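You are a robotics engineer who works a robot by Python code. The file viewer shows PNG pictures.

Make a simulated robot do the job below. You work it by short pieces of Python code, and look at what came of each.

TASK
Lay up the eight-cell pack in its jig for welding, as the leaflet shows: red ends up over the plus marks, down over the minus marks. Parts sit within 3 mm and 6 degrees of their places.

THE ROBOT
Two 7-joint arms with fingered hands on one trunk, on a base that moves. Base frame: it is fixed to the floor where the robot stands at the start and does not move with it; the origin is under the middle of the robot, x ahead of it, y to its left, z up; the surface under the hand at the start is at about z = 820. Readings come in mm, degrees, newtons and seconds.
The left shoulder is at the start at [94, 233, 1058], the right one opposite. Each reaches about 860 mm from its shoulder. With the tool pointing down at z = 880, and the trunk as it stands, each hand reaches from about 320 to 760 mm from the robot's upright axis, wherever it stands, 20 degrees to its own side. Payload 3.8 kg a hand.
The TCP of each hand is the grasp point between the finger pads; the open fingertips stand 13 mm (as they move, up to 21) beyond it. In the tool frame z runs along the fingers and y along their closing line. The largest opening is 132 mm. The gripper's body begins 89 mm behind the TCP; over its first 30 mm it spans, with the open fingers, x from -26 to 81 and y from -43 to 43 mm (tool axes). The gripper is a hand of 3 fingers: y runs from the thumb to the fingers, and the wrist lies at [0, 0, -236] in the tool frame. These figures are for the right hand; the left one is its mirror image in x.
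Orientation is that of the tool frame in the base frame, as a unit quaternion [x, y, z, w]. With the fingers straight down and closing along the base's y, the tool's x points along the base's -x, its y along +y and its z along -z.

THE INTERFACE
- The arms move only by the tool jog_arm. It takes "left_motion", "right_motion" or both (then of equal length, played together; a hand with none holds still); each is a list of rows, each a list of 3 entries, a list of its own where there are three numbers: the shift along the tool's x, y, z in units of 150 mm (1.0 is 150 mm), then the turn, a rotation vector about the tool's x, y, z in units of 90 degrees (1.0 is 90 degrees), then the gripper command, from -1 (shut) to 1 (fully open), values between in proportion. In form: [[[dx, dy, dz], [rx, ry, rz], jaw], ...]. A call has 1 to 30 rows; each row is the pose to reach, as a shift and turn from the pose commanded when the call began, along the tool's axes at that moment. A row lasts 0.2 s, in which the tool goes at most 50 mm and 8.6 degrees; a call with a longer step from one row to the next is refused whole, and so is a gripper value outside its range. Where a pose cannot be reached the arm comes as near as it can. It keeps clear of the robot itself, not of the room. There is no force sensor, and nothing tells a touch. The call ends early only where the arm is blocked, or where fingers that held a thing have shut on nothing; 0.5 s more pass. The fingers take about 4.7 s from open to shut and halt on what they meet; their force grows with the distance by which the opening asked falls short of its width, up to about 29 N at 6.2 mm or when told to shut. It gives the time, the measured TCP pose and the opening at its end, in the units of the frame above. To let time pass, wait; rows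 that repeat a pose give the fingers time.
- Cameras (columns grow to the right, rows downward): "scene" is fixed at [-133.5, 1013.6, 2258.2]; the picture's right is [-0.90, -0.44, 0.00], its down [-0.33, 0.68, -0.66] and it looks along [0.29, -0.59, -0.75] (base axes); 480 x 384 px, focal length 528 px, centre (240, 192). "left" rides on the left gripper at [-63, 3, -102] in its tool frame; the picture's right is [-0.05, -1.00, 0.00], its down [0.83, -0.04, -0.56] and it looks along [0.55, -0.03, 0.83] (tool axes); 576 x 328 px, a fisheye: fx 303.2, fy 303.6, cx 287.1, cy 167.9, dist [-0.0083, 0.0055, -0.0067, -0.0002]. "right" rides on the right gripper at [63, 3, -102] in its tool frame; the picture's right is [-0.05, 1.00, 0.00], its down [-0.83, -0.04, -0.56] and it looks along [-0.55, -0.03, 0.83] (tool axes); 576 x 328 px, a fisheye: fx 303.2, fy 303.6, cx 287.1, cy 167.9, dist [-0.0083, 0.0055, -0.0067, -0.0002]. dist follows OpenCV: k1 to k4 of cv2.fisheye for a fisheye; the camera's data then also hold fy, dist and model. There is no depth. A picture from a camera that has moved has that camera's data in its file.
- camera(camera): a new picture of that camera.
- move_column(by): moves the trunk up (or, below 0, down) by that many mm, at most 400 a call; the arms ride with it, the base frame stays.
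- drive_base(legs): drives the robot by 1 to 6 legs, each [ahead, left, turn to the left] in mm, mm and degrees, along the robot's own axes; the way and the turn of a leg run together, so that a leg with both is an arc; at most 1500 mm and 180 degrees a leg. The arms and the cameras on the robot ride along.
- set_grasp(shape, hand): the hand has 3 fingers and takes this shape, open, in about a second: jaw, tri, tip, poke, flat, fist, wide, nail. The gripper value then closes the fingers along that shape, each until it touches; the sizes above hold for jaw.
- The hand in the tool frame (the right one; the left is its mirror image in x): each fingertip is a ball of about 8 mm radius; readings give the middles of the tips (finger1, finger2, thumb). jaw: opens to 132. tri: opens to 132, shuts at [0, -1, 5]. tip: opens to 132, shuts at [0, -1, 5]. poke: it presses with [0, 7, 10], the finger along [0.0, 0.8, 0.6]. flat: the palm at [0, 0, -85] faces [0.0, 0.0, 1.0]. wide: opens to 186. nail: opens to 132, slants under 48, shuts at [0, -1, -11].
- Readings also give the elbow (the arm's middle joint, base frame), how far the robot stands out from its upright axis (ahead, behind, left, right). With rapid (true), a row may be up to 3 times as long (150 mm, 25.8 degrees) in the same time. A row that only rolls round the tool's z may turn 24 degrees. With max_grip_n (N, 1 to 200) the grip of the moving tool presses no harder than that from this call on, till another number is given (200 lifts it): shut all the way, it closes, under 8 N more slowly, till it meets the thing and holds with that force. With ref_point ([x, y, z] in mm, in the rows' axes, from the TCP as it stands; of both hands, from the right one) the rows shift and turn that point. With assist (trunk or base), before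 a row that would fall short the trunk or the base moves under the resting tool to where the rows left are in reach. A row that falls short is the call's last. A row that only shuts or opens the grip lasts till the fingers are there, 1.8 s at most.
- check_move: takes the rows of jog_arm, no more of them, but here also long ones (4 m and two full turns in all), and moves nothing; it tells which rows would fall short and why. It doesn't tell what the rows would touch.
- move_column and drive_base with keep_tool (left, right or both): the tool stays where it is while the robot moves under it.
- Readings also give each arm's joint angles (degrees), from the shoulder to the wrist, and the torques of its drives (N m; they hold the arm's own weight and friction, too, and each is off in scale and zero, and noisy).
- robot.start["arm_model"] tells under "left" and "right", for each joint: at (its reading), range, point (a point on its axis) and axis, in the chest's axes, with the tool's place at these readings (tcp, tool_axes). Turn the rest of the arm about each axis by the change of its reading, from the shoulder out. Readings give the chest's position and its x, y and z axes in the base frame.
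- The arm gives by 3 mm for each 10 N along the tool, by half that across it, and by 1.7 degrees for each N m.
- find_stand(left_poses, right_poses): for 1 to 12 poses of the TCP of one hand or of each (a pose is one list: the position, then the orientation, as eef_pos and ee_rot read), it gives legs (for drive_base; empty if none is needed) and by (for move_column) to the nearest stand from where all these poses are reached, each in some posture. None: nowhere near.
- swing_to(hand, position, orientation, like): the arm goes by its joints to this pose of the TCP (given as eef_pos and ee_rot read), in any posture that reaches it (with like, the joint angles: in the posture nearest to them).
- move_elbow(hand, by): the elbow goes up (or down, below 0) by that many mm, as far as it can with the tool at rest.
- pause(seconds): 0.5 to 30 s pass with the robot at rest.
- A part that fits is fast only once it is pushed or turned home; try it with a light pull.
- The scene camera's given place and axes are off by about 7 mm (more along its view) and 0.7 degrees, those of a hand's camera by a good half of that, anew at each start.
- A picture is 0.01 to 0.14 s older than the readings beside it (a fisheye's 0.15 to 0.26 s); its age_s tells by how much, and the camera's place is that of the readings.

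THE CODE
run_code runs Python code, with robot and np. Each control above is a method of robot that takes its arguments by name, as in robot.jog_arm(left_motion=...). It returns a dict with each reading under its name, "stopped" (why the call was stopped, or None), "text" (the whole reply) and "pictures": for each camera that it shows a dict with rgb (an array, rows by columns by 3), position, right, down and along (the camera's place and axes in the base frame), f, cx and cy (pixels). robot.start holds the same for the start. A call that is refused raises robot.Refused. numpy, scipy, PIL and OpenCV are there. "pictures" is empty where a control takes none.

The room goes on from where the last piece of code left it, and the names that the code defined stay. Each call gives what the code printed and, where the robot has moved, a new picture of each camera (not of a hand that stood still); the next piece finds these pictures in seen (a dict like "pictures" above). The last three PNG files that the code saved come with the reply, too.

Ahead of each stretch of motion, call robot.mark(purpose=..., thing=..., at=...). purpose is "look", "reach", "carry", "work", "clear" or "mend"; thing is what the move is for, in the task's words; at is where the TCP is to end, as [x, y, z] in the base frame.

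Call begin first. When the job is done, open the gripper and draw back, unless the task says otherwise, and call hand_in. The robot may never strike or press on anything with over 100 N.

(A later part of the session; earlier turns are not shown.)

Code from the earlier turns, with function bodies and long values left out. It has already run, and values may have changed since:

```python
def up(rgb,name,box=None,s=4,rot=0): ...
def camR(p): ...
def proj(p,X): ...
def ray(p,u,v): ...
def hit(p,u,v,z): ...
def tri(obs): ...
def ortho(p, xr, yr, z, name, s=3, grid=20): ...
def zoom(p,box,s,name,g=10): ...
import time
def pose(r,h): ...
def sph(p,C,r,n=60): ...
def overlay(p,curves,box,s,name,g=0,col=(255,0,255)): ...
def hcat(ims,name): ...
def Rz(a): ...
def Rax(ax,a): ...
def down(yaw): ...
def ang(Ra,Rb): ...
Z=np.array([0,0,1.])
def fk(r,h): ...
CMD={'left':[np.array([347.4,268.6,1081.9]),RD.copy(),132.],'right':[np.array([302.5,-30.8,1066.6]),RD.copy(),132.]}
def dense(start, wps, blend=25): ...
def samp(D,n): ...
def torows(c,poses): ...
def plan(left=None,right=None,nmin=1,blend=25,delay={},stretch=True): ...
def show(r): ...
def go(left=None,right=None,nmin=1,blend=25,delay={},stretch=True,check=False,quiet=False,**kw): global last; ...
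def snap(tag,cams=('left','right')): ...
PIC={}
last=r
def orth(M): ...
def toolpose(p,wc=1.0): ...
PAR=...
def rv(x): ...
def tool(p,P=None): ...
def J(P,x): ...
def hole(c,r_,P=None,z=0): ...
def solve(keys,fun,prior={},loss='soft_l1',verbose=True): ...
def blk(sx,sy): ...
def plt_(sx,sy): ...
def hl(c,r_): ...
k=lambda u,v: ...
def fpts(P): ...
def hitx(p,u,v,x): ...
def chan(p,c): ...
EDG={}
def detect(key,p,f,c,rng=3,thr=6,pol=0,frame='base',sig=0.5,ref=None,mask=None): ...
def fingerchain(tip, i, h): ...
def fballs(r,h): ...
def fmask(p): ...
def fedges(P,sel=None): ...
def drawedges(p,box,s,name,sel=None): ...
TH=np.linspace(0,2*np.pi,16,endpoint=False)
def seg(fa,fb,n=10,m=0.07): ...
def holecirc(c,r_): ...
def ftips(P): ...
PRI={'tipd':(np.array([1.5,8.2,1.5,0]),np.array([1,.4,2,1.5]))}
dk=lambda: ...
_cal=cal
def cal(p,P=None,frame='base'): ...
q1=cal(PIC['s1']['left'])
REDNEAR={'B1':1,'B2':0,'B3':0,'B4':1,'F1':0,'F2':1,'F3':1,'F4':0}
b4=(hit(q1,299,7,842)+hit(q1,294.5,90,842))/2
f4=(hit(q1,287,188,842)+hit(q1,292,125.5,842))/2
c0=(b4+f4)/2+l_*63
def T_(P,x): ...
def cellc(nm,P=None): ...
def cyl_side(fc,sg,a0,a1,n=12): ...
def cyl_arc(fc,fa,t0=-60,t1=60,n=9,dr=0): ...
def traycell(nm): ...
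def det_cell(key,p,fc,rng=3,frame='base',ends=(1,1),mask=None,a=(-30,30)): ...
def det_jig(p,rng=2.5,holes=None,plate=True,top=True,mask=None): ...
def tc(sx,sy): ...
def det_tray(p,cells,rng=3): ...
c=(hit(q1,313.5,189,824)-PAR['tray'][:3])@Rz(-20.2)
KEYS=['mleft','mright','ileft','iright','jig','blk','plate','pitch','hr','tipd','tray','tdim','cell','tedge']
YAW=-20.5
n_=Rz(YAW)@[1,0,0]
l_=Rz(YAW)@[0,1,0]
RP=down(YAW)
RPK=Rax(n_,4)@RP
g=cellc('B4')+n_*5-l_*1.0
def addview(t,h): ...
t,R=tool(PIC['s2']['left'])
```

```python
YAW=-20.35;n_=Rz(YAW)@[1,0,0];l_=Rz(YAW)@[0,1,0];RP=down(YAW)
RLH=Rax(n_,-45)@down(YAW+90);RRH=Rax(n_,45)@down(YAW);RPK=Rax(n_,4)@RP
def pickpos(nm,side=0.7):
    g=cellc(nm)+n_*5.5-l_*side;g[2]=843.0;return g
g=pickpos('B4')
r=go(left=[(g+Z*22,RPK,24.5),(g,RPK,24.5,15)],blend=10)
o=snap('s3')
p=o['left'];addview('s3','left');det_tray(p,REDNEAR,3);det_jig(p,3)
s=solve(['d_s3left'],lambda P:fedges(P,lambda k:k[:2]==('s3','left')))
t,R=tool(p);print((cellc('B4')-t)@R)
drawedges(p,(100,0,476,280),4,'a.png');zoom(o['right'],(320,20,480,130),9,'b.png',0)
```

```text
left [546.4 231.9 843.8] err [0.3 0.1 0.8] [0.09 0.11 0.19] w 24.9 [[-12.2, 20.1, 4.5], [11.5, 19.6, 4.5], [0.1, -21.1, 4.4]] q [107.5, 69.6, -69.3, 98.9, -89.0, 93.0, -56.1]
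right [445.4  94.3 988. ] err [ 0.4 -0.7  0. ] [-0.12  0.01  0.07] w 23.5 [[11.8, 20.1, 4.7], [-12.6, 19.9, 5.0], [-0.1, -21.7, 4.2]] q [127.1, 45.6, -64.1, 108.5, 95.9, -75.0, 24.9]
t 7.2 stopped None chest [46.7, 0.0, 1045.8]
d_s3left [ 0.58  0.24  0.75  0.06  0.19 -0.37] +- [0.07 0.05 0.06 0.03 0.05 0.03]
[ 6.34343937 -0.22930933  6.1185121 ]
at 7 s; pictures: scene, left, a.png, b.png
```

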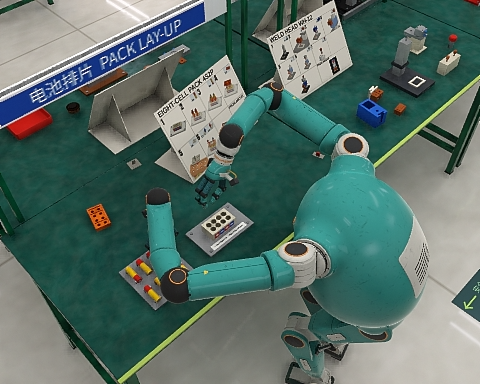

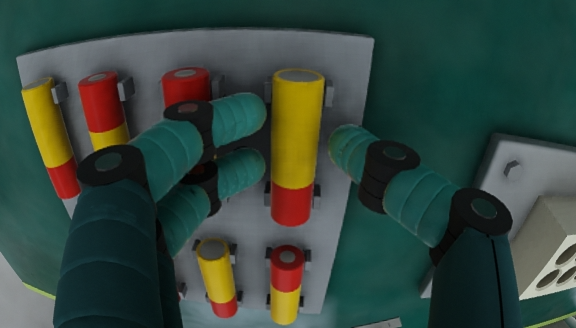

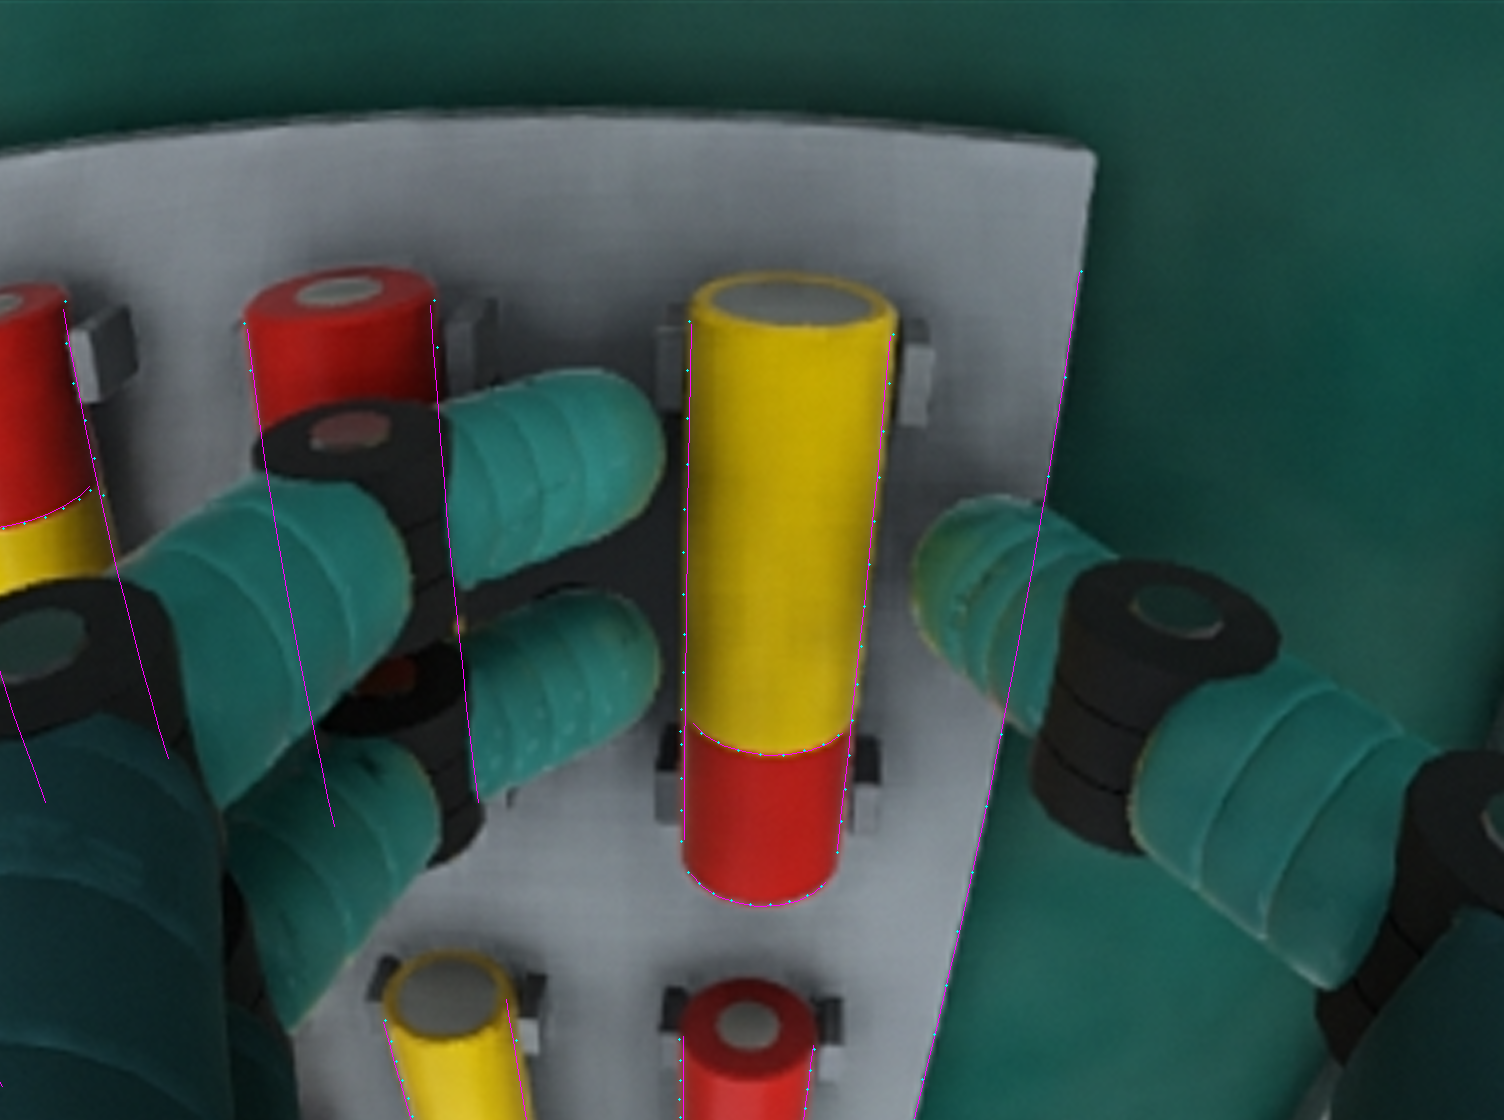

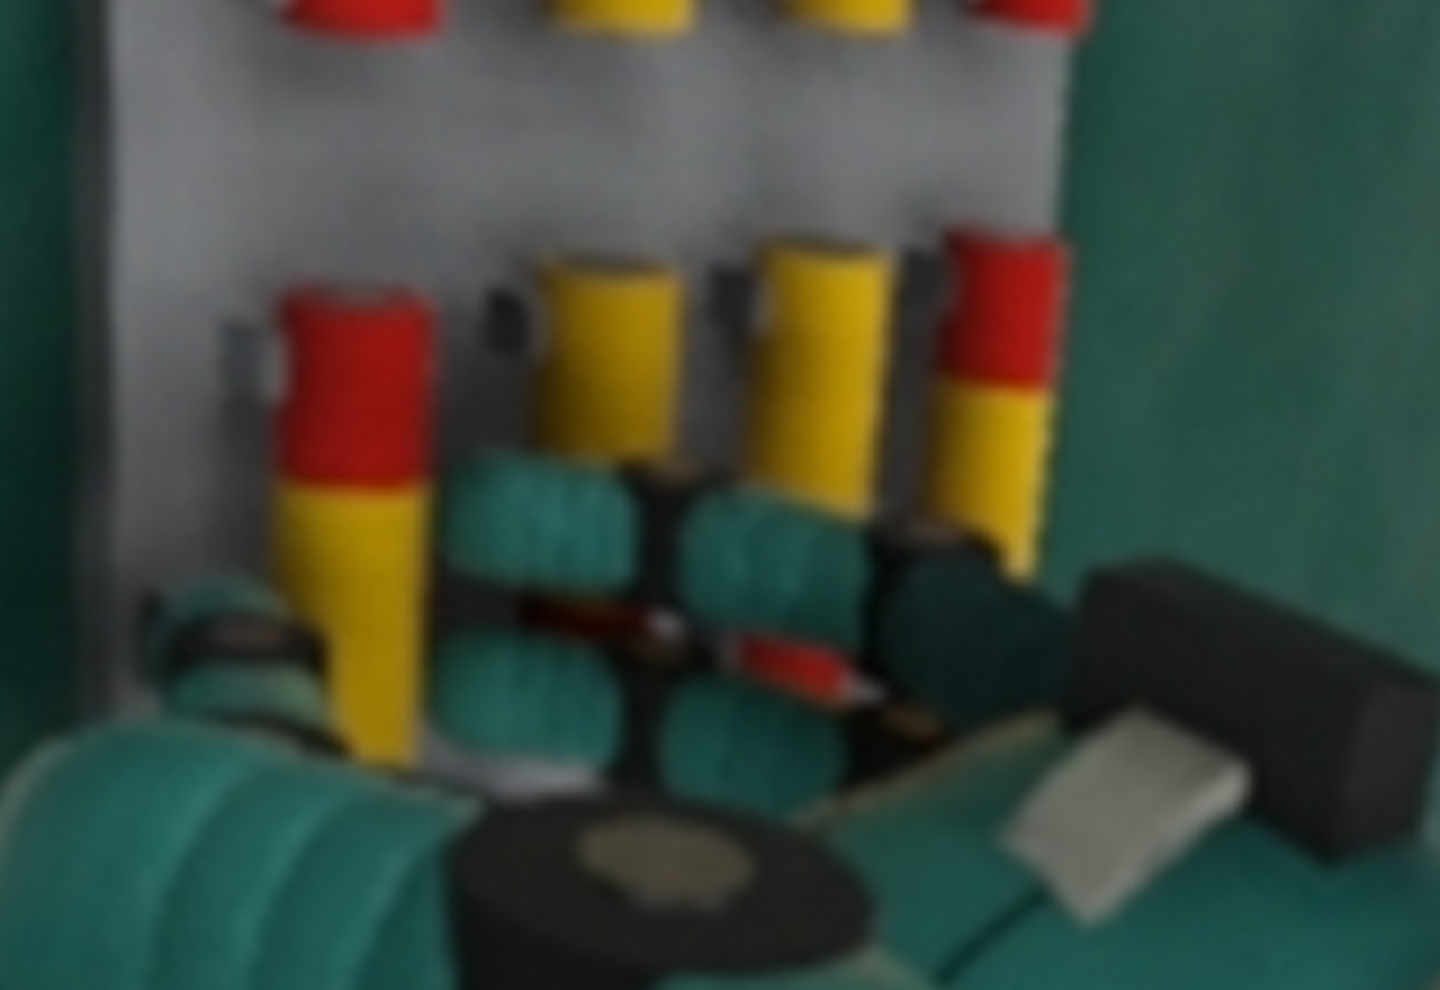

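```python
def grip(h,w,n=1,quiet=False,**kw):
    global last
    r=robot.jog_arm(**{h+'_motion':[[[0,0,0],[0,0,0],float(2*w/132-1)]]*n},**kw);CMD[h][2]=w;last=r
    if not quiet:show(r)
    return r
def held(key,redtop,h):
    # cell in the tool frame: [x,y,z,tilt1,tilt2]; nominal up axis: left +x, right -z
    def fc(P):
        v=P[key];U=np.array([1,np.radians(v[3]),np.radians(v[4])]) if h=='left' else np.array([np.radians(v[3]),np.radians(v[4]),-1]);U=U/np.linalg.norm(U)
        return v[:3],U*(1 if redtop else -1)
    return fc
r=grip('left',0,max_grip_n=15)
o=snap('s4',('left',));p=o['left']
PAR['hl']=np.array([6.3,-.2,6.1,0,0]);fc=held('hl',1,'left')
for it in range(2):
    det_cell(('hl',),p,fc,3,'tool');solve(['hl'],lambda P:fedges(P,lambda k:k[0]=='hl'),verbose=it)
drawedges(p,(180,40,420,260),5,'a.png')
```

```text
left [546.2 231.9 843.7] err [0.1 0.1 0.7] [0.09 0.11 0.19] w 16.6 [[-12.2, 16.8, 5.2], [11.7, 14.7, 4.4], [0.3, -15.1, 3.3]] q [107.5, 69.6, -69.4, 98.9, -89.0, 93.0, -56.0]
right [445.4  94.5 987.9] err [ 0.4 -0.5 -0.1] [-0.25  0.12  0.22] w 23.5 [[11.8, 20.1, 4.7], [-12.6, 19.9, 5.0], [-0.1, -21.7, 4.2]] q [127.1, 45.6, -64.1, 108.5, 95.9, -75.0, 24.9]
t 8.5 stopped None chest [46.8, 0.1, 1045.7]
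hl [ 4.24 -0.33  1.21  0.22  1.75] +- [0.5  0.07 0.59 0.14 0.49]
at 8 s; pictures: scene, left, a.png
```

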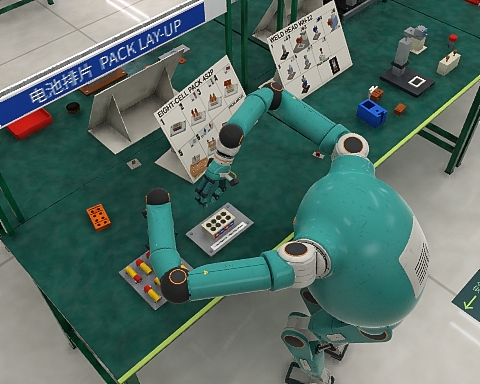

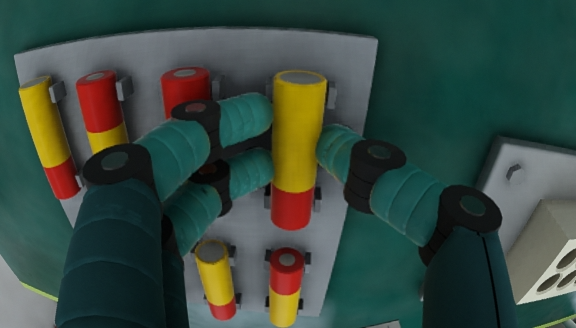

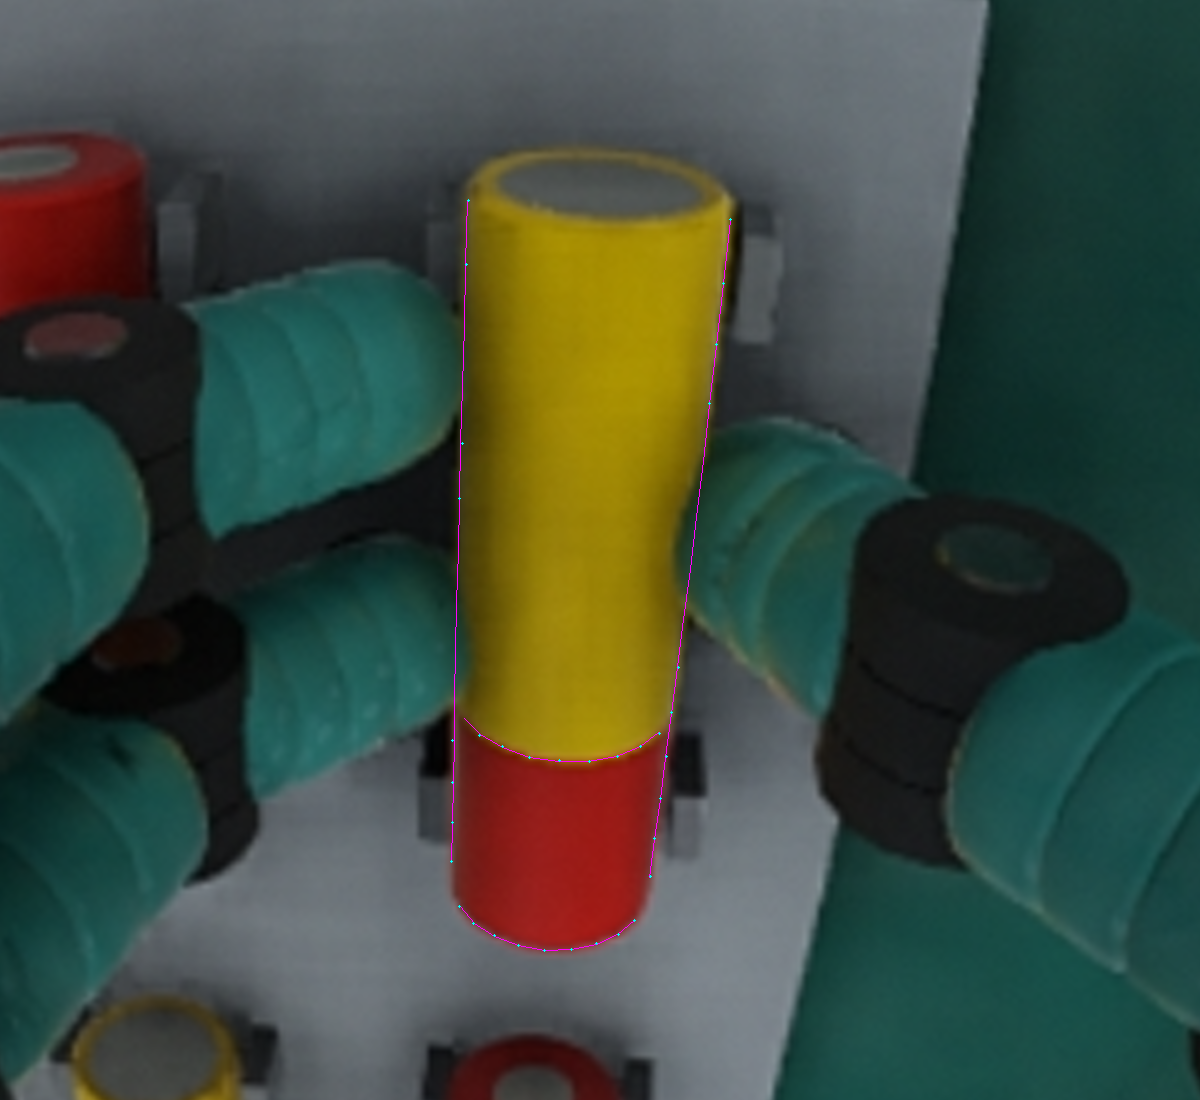

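```python
addview('s4','left');p=PIC['s4']['left']
for k_ in [k for k in EDG if k[0]=='hl']:EDG.pop(k_)
for it in range(2):
    det_tray(p,[c for c in REDNEAR if c!='B4'],4-2*it);det_jig(p,4-2*it)
    s=solve(['d_s4left'],lambda P:fedges(P,lambda k:k[:2]==('s4','left')),verbose=it)
t,R=tool(p);print((cellc('B4')-t)@R)
def cyl_far(fc,sg,n=11):
    th=np.radians(np.linspace(100,260,n))[:,None]
    def f(P,q):
        C,A=fc(P);d=q['position']-C;d=d-A*(d@A);d/=np.linalg.norm(d);e=np.cross(A,d)
        return C+sg*P['cell'][1]*A+P['cell'][0]*(d*np.cos(th)+e*np.sin(th))
    return f
_dc=det_cell
def det_cell(key,p,fc,rng=3,frame='base',ends=(1,1),mask=None,a=(-30,30)):
    _dc(key,p,fc,rng,frame,ends,mask,a);q=cal(p,None,frame);C,A=fc(PAR)
    for sg,e in zip((1,-1),ends):
        if e and (q['position']-C)@A*sg>PAR['cell'][1]+12: detect(key+('ef',sg),p,cyl_far(fc,sg),'RB',min(rng,2),6,-1,frame,0.6,lambda P:fc(P)[0],mask)
for it in range(2):
    det_cell(('hl',),p,fc,3,'tool');solve(['hl'],lambda P:fedges(P,lambda k:k[0]=='hl'),verbose=it)
old=PAR['cell'].copy()
solve(['hl','cell'],lambda P:fedges(P,lambda k:k[0]=='hl'),{'cell':(np.array([9,32,10.6]),np.array([.5,.05,.3]))})
PAR['cell']=old
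for t_ in('s1','s2','s3','s4'):print(t_,PIC[t_]['left']['read']['left_joint torques'],PIC[t_]['left']['position'])
```

```text
d_s4left [ 0.92  0.35 -1.16  0.08  0.06  0.02] +- [0.08 0.07 0.06 0.03 0.05 0.03]
[ 6.05551046 -0.65422648  3.90450272]
hl [ 4.89 -0.37  1.88  0.21  1.77] +- [0.14 0.05 0.27 0.14 0.47]
hl [ 5.15 -0.38  2.17  0.18  2.12] +- [0.31 0.07 0.76 0.15 0.85]
cell [ 8.85 32.   10.55] +- [0.1  0.05 0.24]
s1 [13.58, 3.66, 6.41, -1.11, 0.04, 0.05, 0.01] [ 596.   226.  1077.5]
s2 [13.81, 5.43, 6.91, -0.62, -0.04, 0.0, 0.02] [603.2 206.9 987.4]
s3 [12.84, 4.73, 6.2, -0.5, -0.09, -0.21, 0.09] [604.9 205.4 945.9]
s4 [13.61, 4.98, 7.06, -0.04, 0.08, -0.33, 0.04] [603.7 207.4 945.9]
at 8 s; pictures: none, as the robot has not moved
```

```python
HL=np.array([485,215,950.]);UH=RLH[:,0]
def rightpose(Ctop,depth=7,back=0,R=None):
    R=RRH if R is None else R
    return Ctop-R@np.array([0,1.7,5-depth+back])
top=HL+RLH@np.array([5.2+32,-.3,3])
robot.mark(purpose='carry',thing='first cell, to the right hand',at=HL.tolist())
r=go(left=[(CMD['left'][0]+Z*12,RPK,0,15),(CMD['left'][0]+Z*45,RPK,0),(HL,RLH,0)],right=[(rightpose(top,back=32),RRH,24)],blend=20)
o=snap('s5')
up(o['left']['rgb'],'a.png',None,2.7);up(o['right']['rgb'],'b.png',None,2.7)
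```

```text
left [486.1 214.8 951.3] err [ 1.1 -0.2  1.3] [ 0.09  0.19 -0.02] w 14.8 [[-12.2, 16.4, 5.3], [11.7, 14.7, 4.4], [-0.4, -13.7, 3.0]] q [103.8, 85.9, -64.8, 91.4, -37.7, 85.5, 10.6]
right [468.2 166.4 995.8] err [ 0.6 -0.8  1.6] [ 0.04 -0.06  0.  ] w 23.5 [[11.8, 20.1, 4.7], [-12.6, 19.9, 5.0], [-0.1, -21.7, 4.2]] q [123.1, 41.3, -64.3, 107.9, 81.0, -59.4, 30.1]
t 11.8 stopped None chest [47.7, 0.5, 1043.9]
at 12 s; pictures: scene, right, left, a.png, b.png
```

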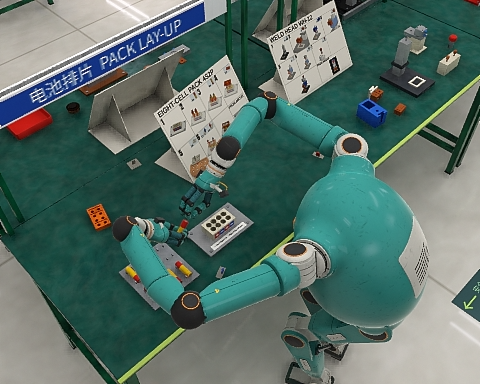

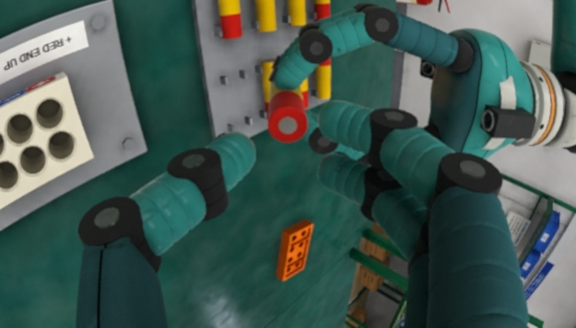

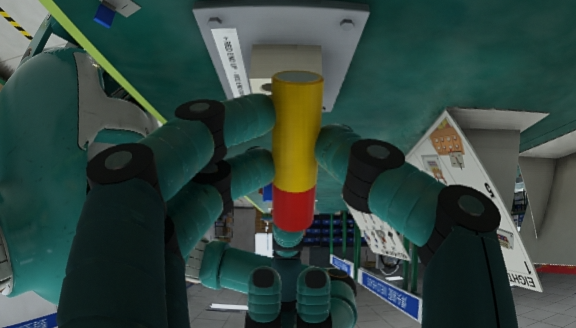

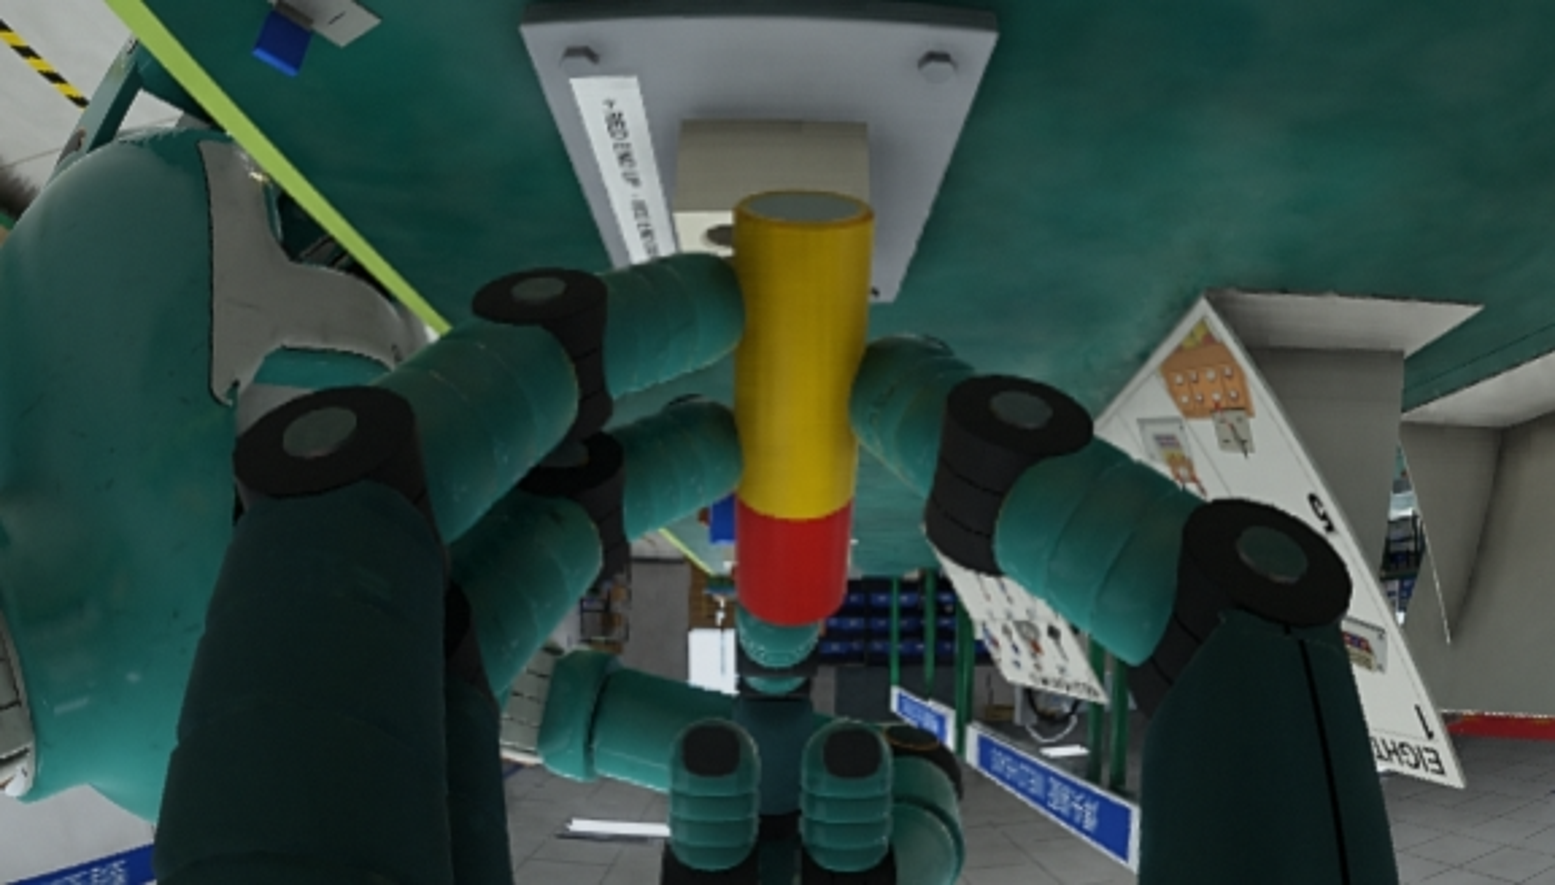

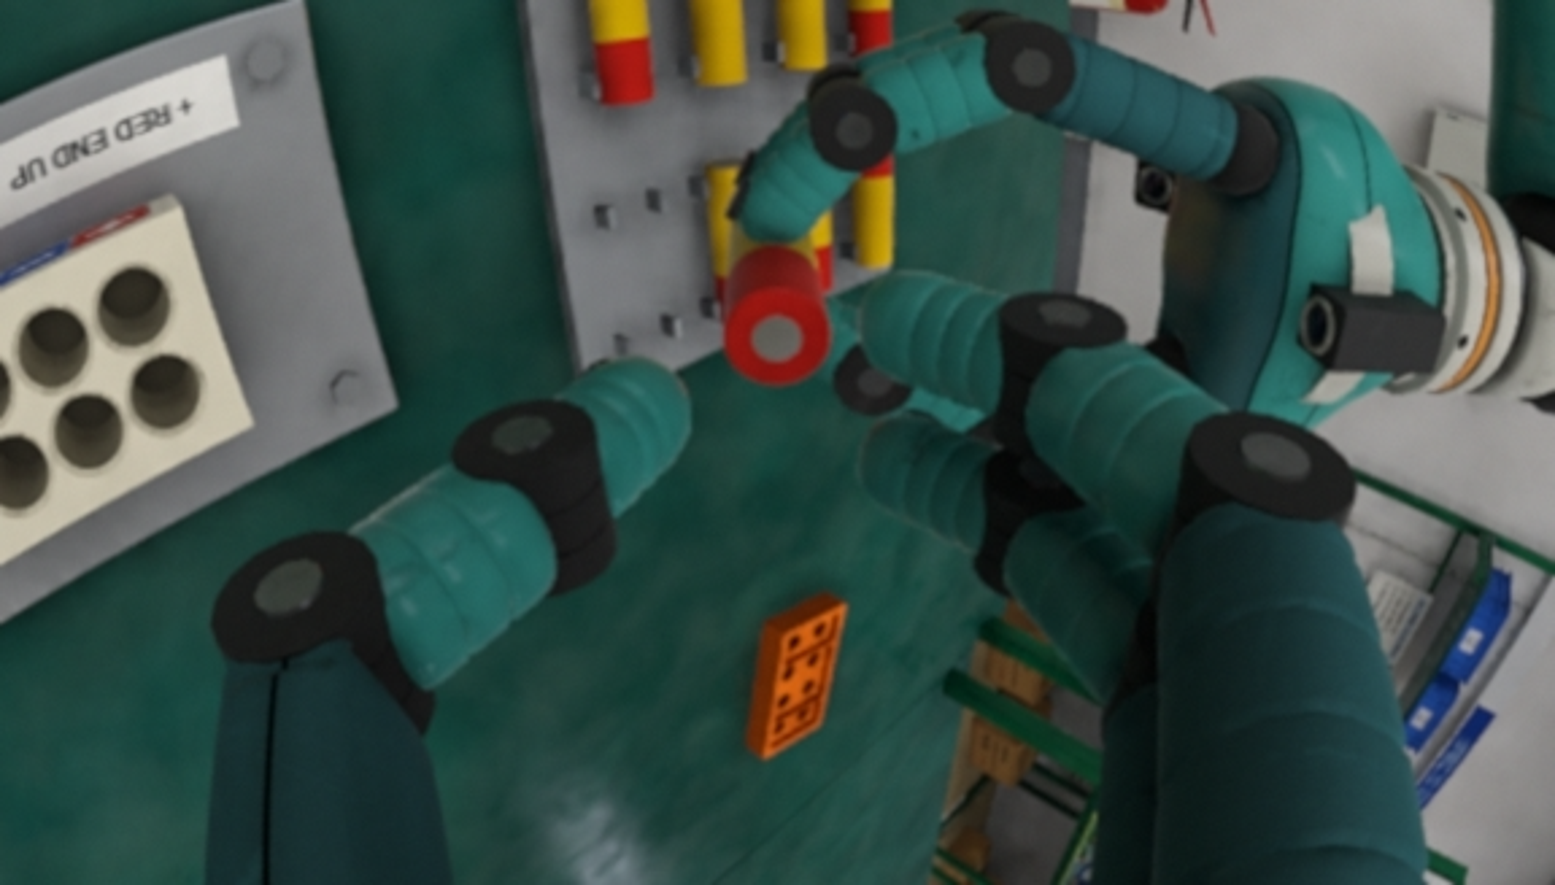

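```python
PAR['eb']=np.array([0.3,0.3])
def fedges(P,sel=None):
    cams={};out=[]
    for key,e in EDG.items():
        if sel and not sel(key): continue
        kk=(id(e['p']),e['frame'])
        if kk not in cams:cams[kk]=cal(e['p'],P,e['frame'])
        q=cams[kk];b=P['eb'][int(e['p']['cam']=='right')] if e.get('c')=='RB' else 0
        out.append((((proj(q,e['f'](P,q)[e['ok']])-e['q'])*e['n']).sum(1)-b)/e['sig'])
    return np.concatenate(out)
_det=detect
def detect(key,p,f,c,*a,**kw):
    _det(key,p,f,c,*a,**kw)
    if key in EDG:EDG[key]['c']=c
def clear(sel):
    for k_ in [k for k in EDG if sel(k)]:EDG.pop(k_)
clear(lambda k:k[0]=='hl')
for k_,e in EDG.items():
    if len(k_)>2 and k_[2]=='c' and k_[4]!='ry':e['c']='RB'
def inbase(fc,p): 
    def f(P):
        t,R=tool(p,P);C,A=fc(P);return t+R@C,R@A
    return f
def button(fc,sg,rad):
    def f(P,q):
        C,A=fc(P);d=np.cross(A,[0.3,0.9,0.1]);d/=np.linalg.norm(d);e=np.cross(A,d)
        return C+sg*(P['cell'][1]+0.2)*A+P['btn'][int(sg<0)]*(np.outer(np.cos(TH),d)+np.outer(np.sin(TH),e))
    return f
PAR['btn']=np.array([4.,7.])
def det_btn(key,p,fc,sg,rng=2,frame='base'):
    detect(key+('btn',sg),p,button(fc,sg,0),'B',rng,8,-1,frame,0.5,lambda P:fc(P)[0]+sg*32*fc(P)[1])
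for h in('left','right'): addview('s5',h)
pl,pr=PIC['s5']['left'],PIC['s5']['right']
PAR['hl5']=np.array([5.3,-.3,2.2,0,1.]);fc=held('hl5',1,'left');fb=inbase(fc,pl)
C,A=fb(PAR);print('pred',proj(cal(pr),C+32*A),'obs',k(776,338))
def dpri():
    for k_ in dk(): PRI[k_]=(np.zeros(6),np.array([.6,.6,.6,.13,.13,.13])*(3 if k_ in('d_s3left',) else 1))
dpri();KEYS2=KEYS+['eb','btn']
for it,rng in enumerate([4,2]):
    det_cell(('s5','left','hl'),pl,fc,rng,'tool');det_btn(('s5','left','hl'),pl,fc,-1,rng,'tool')
    det_cell(('s5','right','hl'),pr,fb,rng,ends=(1,0),a=(12,31));det_btn(('s5','right','hl'),pr,fb,1,rng)
    det_jig(pr,rng);det_tray(pr,['F2','F3','F4'],rng)
    det_jig(pl,rng,holes=[],mask=lambda X,q:np.abs(proj(q,X)[:,0]-297)>29)
    # left and front plate edges against their own side faces
    detect(('s5','left','pl','x'),pl,seg(plt_(-1,1),plt_(1,1),16),'R',rng,10,-1,ref=lambda P:J(P,[0,0,-34]))
    t0=time.time();s=solve(KEYS2+['hl5']+dk(),lambda P:np.r_[fedges(P),ftips(P)],PRI,verbose=it==1);print(time.time()-t0)
print(np.std(fedges(PAR)),ftips(PAR).round(1))
t,R=tool(pr);C,A=fb(PAR);print('top in right',(C+32*A-t)@R,np.degrees(A@R))
drawedges(pl,(180,0,400,260),4,'a.png');drawedges(pr,(0,0,400,240),4,'b.png')
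```

```text
pred [292.41370423 121.63490751] obs (287.09259259259255, 124.87037037037037)
19.524662733078003
mleft [ 6.49  2.48  5.25 -0.37  0.08  0.69] +- [0.38 0.26 0.59 0.12 0.16 0.08]
mright [-2.91 -0.38  3.18 -0.28  0.16  0.05] +- [0.4  0.28 0.65 0.15 0.16 0.09]
ileft [ 0.06 -0.02  0.07] +- [0.13 0.72 0.58]
iright [0.37 0.67 1.41] +- [0.19 0.78 0.76]
jig [426.58  65.59 864.74 -20.31] +- [0.35 0.36 0.5  0.1 ]
blk [52.37 29.5 ] +- [0.12 0.07]
plate [100.37  65.42 -35.36  -4.86  -0.16] +- [0.25 0.18 0.21 0.1  0.12]
pitch [22.56] +- [0.05]
hr [9.26] +- [0.03]
tipd [-0.74  7.46 -1.1   0.43] +- [0.62 0.41 0.63 0.43]
tray [517.37 310.16 837.99 -20.3 ] +- [0.39 0.43 0.54 0.09]
tdim [42.01 96.16] +- [0.11 0.23]
cell [ 9.08 32.3  10.67] +- [0.06 0.11 0.04]
tedge [ 95.73  90.4  -10.4 ] +- [0.33 0.24 0.22]
eb [0.21 0.63] +- [0.09 0.06]
btn [-5.0372608e+05  7.1900000e+00] +- [0.   0.16]
hl5 [ 6.64 -0.7   4.41 -1.54 -0.89] +- [0.33 0.17 0.57 0.18 0.57]
d_s0right [-0.17  0.04  0.05  0.16  0.07 -0.05] +- [0.49 0.49 0.52 0.11 0.11 0.1 ]
d_s0left [-0.03 -0.18 -0.02 -0.02  0.03  0.01] +- [0.51 0.5  0.56 0.09 0.11 0.11]
d_s1left [-1.29 -0.06  0.52 -0.05 -0.06  0.54] +- [0.39 0.32 0.39 0.08 0.09 0.08]
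d_s1right [-0.05 -0.83 -0.01  0.08  0.06 -0.15] +- [0.33 0.35 0.34 0.09 0.09 0.08]
d_s2left [-0.64  0.33 -0.74 -0.06  0.07  0.08] +- [0.36 0.31 0.35 0.07 0.08 0.08]
d_s2right [ 0.53  0.59  0.48  0.03 -0.05 -0.07] +- [0.34 0.33 0.32 0.08 0.09 0.08]
d_s3left [-0.02  0.3   0.94  0.01  0.29 -0.24] +- [0.37 0.31 0.38 0.08 0.09 0.09]
d_s4left [ 0.28  0.38 -1.    0.03  0.13  0.15] +- [0.37 0.31 0.38 0.07 0.09 0.09]
d_s5left [ 0.62 -0.22  0.1   0.06 -0.37 -0.94] +- [0.52 0.5  0.41 0.12 0.17 0.15]
d_s5right [ 0.41 -0.15  0.26 -0.25 -0.01 -0.05] +- [0.4  0.4  0.33 0.1  0.1  0.09]
12.404249906539917
0.6869889256655078 [-0.6 -4.2  1.4 -1.8  2.   1.4 -1.  -3.   0.5  1.   0.   3.3 -2.1 -0.1
 -0.6  1.1 -1.7  0.9 -0.4 -1.2  0.2  0.8 -0.3]
top in right [-1.09078359  1.17293972 28.66814255] [ -0.78782745   0.47539089 -57.28839046]
at 12 s; pictures: a.png, b.png
```

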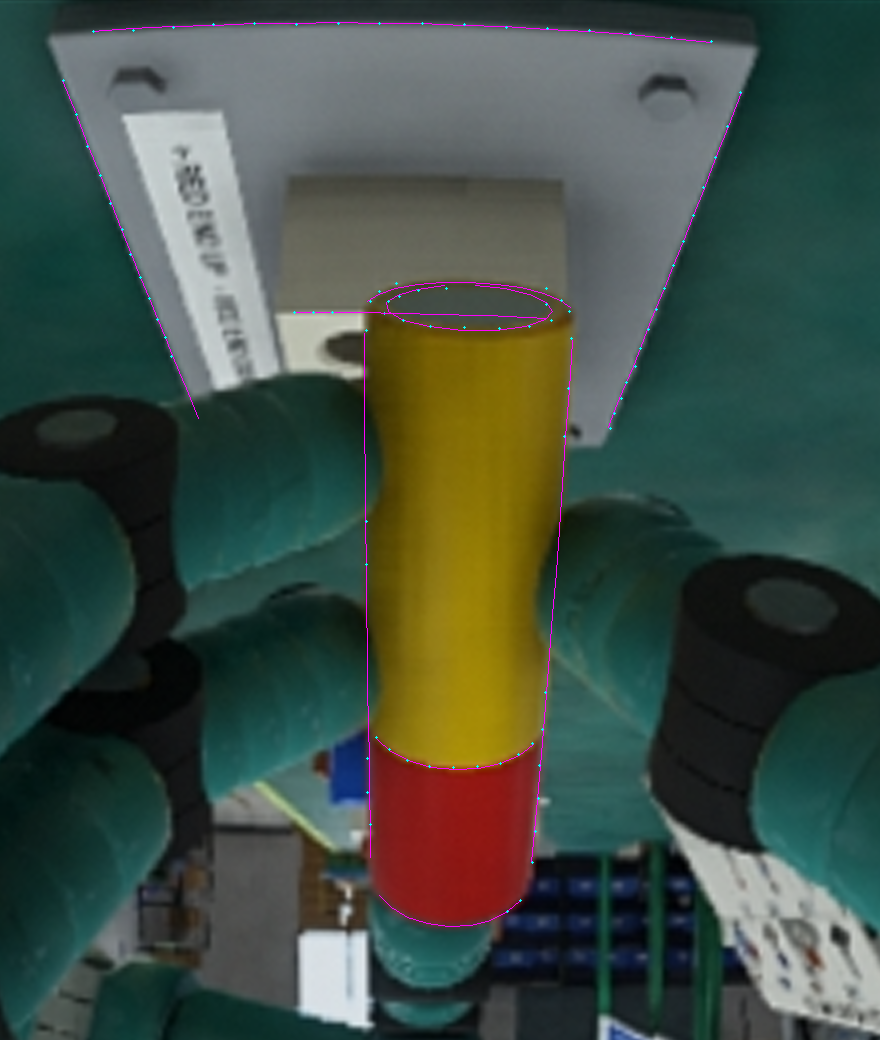

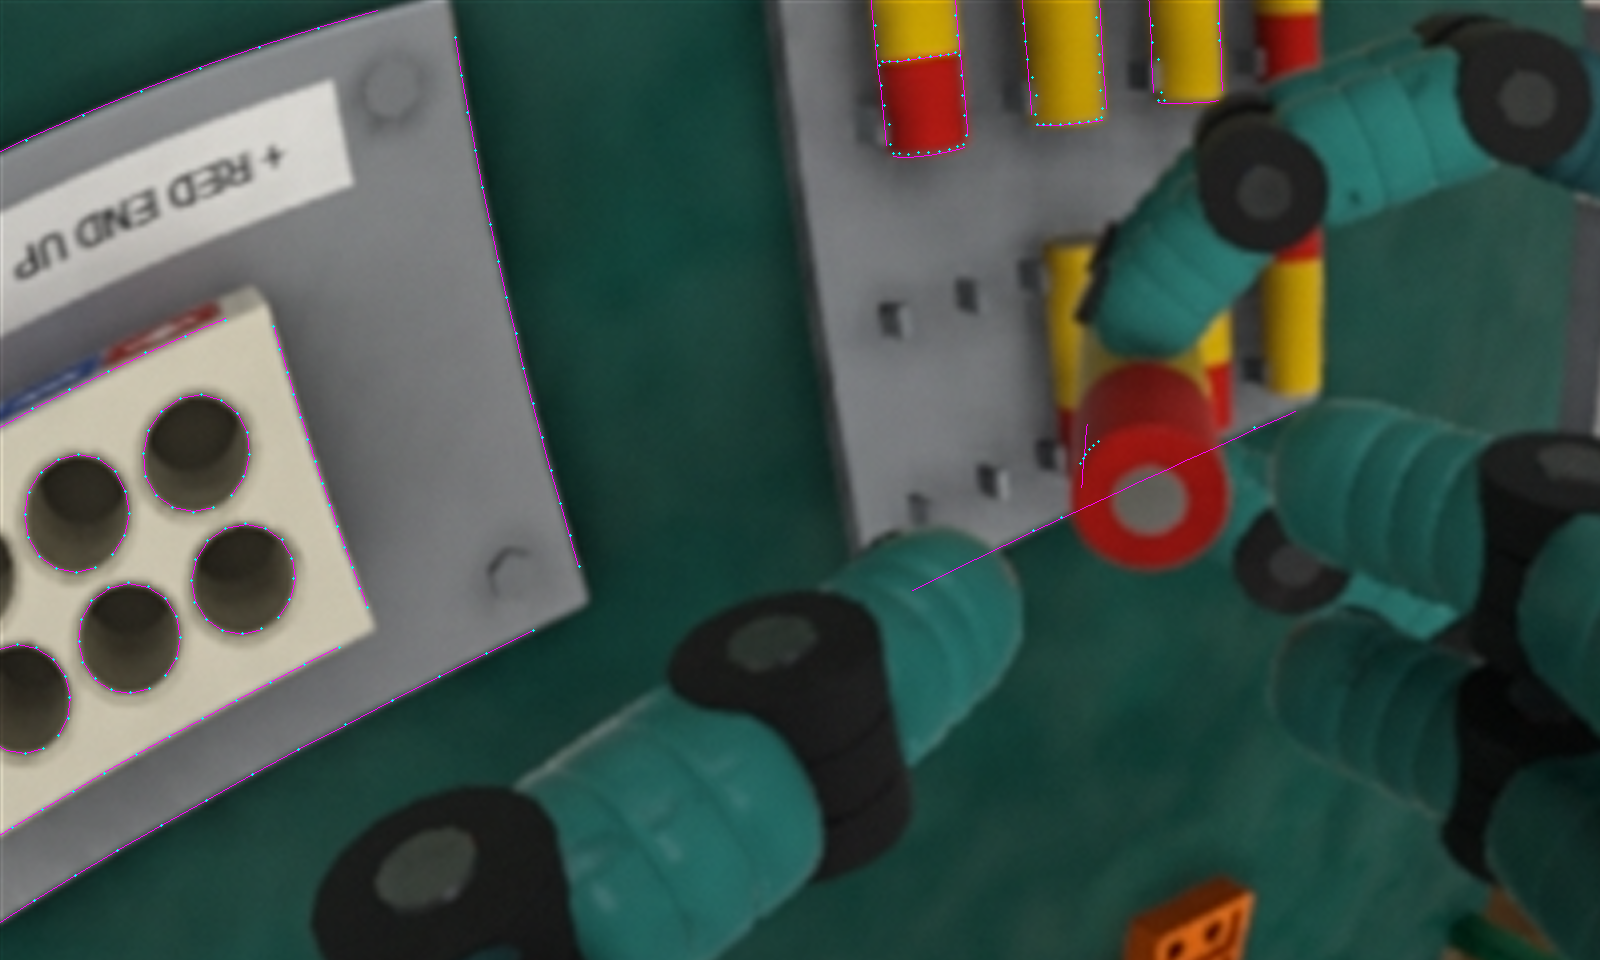

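```python
def occl(p,X,frame,extra=()):
    h=p['cam'];q=cal(p);t,R=tool(p)
    if frame=='tool':X=X@R.T+t
    B=[(t+R@C,rr+1.0) for C,rr in fballs(p['read'],h)]
    o_='left' if h=='right' else 'right';t2,R2=pose(p['read'],o_)
    B+=[(t2+R2@C,rr+1.5) for C,rr in fballs(p['read'],o_)]+list(extra)
    C=np.array([b[0] for b in B])-q['position'];rr=np.array([b[1] for b in B]);d=X-q['position'];D=np.linalg.norm(d,axis=1);d=d/D[:,None]
    s=np.clip(d@C.T,0,D[:,None]+2);dist=np.linalg.norm(C[None]-s[...,None]*d[:,None],axis=2)
    return (dist<rr).any(1)
def fmask(p): return np.zeros(p['rgb'].shape[:2],np.uint8)
def detect(key,p,f,c,rng=3,thr=6,pol=0,frame='base',sig=0.5,ref=None,mask=None):
    m=lambda X,q:(~occl(p,X,frame))&(mask(X,q) if mask else True)
    _det(key,p,f,c,rng,thr,pol,frame,sig,ref,m if p['cam']!='scene' else mask)
    if key in EDG:EDG[key]['c']=c
def cylmask(cyls,r_=10.5):
    # cyls: list of (A,B) axis ends in the frame of X
    if not cyls:return None
    C0=np.concatenate([np.linspace(a,b,24) for a,b in cyls])
    def m(X,q):
        C=C0-q['position'];d=X-q['position'];D=np.linalg.norm(d,axis=1);d=d/D[:,None]
        s=np.clip(d@C.T,0,D[:,None]);return ~(np.linalg.norm(C[None]-s[...,None]*d[:,None],axis=2)<r_).any(1)
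    return m
def dpri():
    for k_ in dk(): PRI[k_]=(np.zeros(6),np.array([.8,.8,.8,.25,.25,.3])*(2 if k_ in('d_s3left',) else 1))
dpri();PAR['btn'][0]=4.2;PRI['btn']=(np.array([4.2,7.2]),np.array([.5,.5]))
clear(lambda k:k[:3]==('s5','right','tr') or k[:3]==('s5','left','top'))
for it,rng in enumerate([3,2]):
    det_cell(('s5','left','hl'),pl,fc,rng,'tool');det_btn(('s5','left','hl'),pl,fc,-1,rng,'tool')
    det_cell(('s5','right','hl'),pr,fb,rng,ends=(1,0),a=(12,31));det_btn(('s5','right','hl'),pr,fb,1,rng)
    s=solve(KEYS2+['hl5']+dk(),lambda P:np.r_[fedges(P),ftips(P)],PRI,verbose=it==1)
print(np.std(fedges(PAR)),ftips(PAR).round(1))
t,R=tool(pr);C,A=fb(PAR);print('top in right',(C+32.3*A-t)@R,np.degrees(A@R))
drawedges(pr,(220,60,380,200),8,'b.png')
q=cal(pl);overlay(q,[sph(q,t+R@np.array(f),8) for f in pr['read']['right_fingertips']],(220,190,360,328),7,'a.png')
```

```text
mleft [ 6.49  2.31  5.19 -0.27  0.03  0.74] +- [0.43 0.34 0.69 0.15 0.18 0.09]
mright [-3.04 -0.29  3.32 -0.32  0.26 -0.02] +- [0.47 0.37 0.73 0.2  0.2  0.1 ]
ileft [ 0.06  0.24 -0.12] +- [0.13 0.75 0.6 ]
iright [0.25 1.31 1.96] +- [0.2  0.87 0.85]
jig [426.39  65.53 864.45 -20.39] +- [0.43 0.44 0.61 0.12]
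blk [52.43 29.53] +- [0.14 0.08]
plate [100.45  65.45 -35.34  -4.95  -0.22] +- [0.3  0.21 0.25 0.1  0.13]
pitch [22.58] +- [0.06]
hr [9.27] +- [0.03]
tipd [-0.47  7.66 -0.95  0.6 ] +- [0.59 0.39 0.61 0.47]
tray [517.45 310.45 837.37 -20.31] +- [0.49 0.52 0.65 0.13]
tdim [42.11 96.35] +- [0.13 0.27]
cell [ 9.22 32.53 10.69] +- [0.05 0.12 0.04]
tedge [ 96.11  90.65 -10.46] +- [0.37 0.28 0.23]
eb [0.39 0.72] +- [0.08 0.06]
btn [4.4  7.29] +- [0.06 0.16]
hl5 [ 7.01 -0.69  5.23 -1.32 -0.91] +- [0.32 0.17 0.62 0.17 0.38]
d_s0right [-0.12 -0.1   0.14  0.27  0.12 -0.2 ] +- [0.63 0.65 0.69 0.16 0.17 0.16]
d_s0left [-0.04 -0.11 -0.09 -0.08  0.12  0.05] +- [0.7  0.65 0.76 0.15 0.18 0.18]
d_s1left [-1.29  0.14  0.53 -0.11 -0.01  0.61] +- [0.47 0.39 0.47 0.12 0.14 0.13]
d_s1right [-0.1  -0.9  -0.09  0.1   0.01 -0.29] +- [0.42 0.43 0.42 0.14 0.14 0.14]
d_s2left [-0.55  0.45 -0.94 -0.12  0.16  0.17] +- [0.44 0.38 0.43 0.12 0.13 0.13]
d_s2right [ 0.52  0.48  0.39  0.07 -0.07 -0.2 ] +- [0.43 0.4  0.39 0.13 0.14 0.14]
d_s3left [ 0.07  0.4   0.67 -0.06  0.37 -0.16] +- [0.44 0.39 0.46 0.12 0.13 0.13]
d_s4left [ 0.38  0.48 -1.3  -0.04  0.24  0.25] +- [0.44 0.39 0.46 0.12 0.13 0.13]
d_s5left [ 0.22 -0.61  0.66  0.26 -0.6  -0.98] +- [0.46 0.62 0.5  0.18 0.16 0.18]
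d_s5right [ 0.76 -0.02  0.22 -0.29  0.11 -0.17] +- [0.49 0.47 0.4  0.14 0.16 0.15]
0.689312986534174 [-0.6 -4.2  1.6 -1.6  1.9  1.4 -1.  -3.   0.5  1.3  0.1  3.2 -1.8  0.1
 -0.2  1.4 -1.4  0.5 -0.2 -0.9  0.3  0.7 -0.6]
top in right [-0.32315896  0.11727191 27.06885228] [ -0.45354507   0.15410569 -57.29377713]
at 12 s; pictures: b.png, a.png
```

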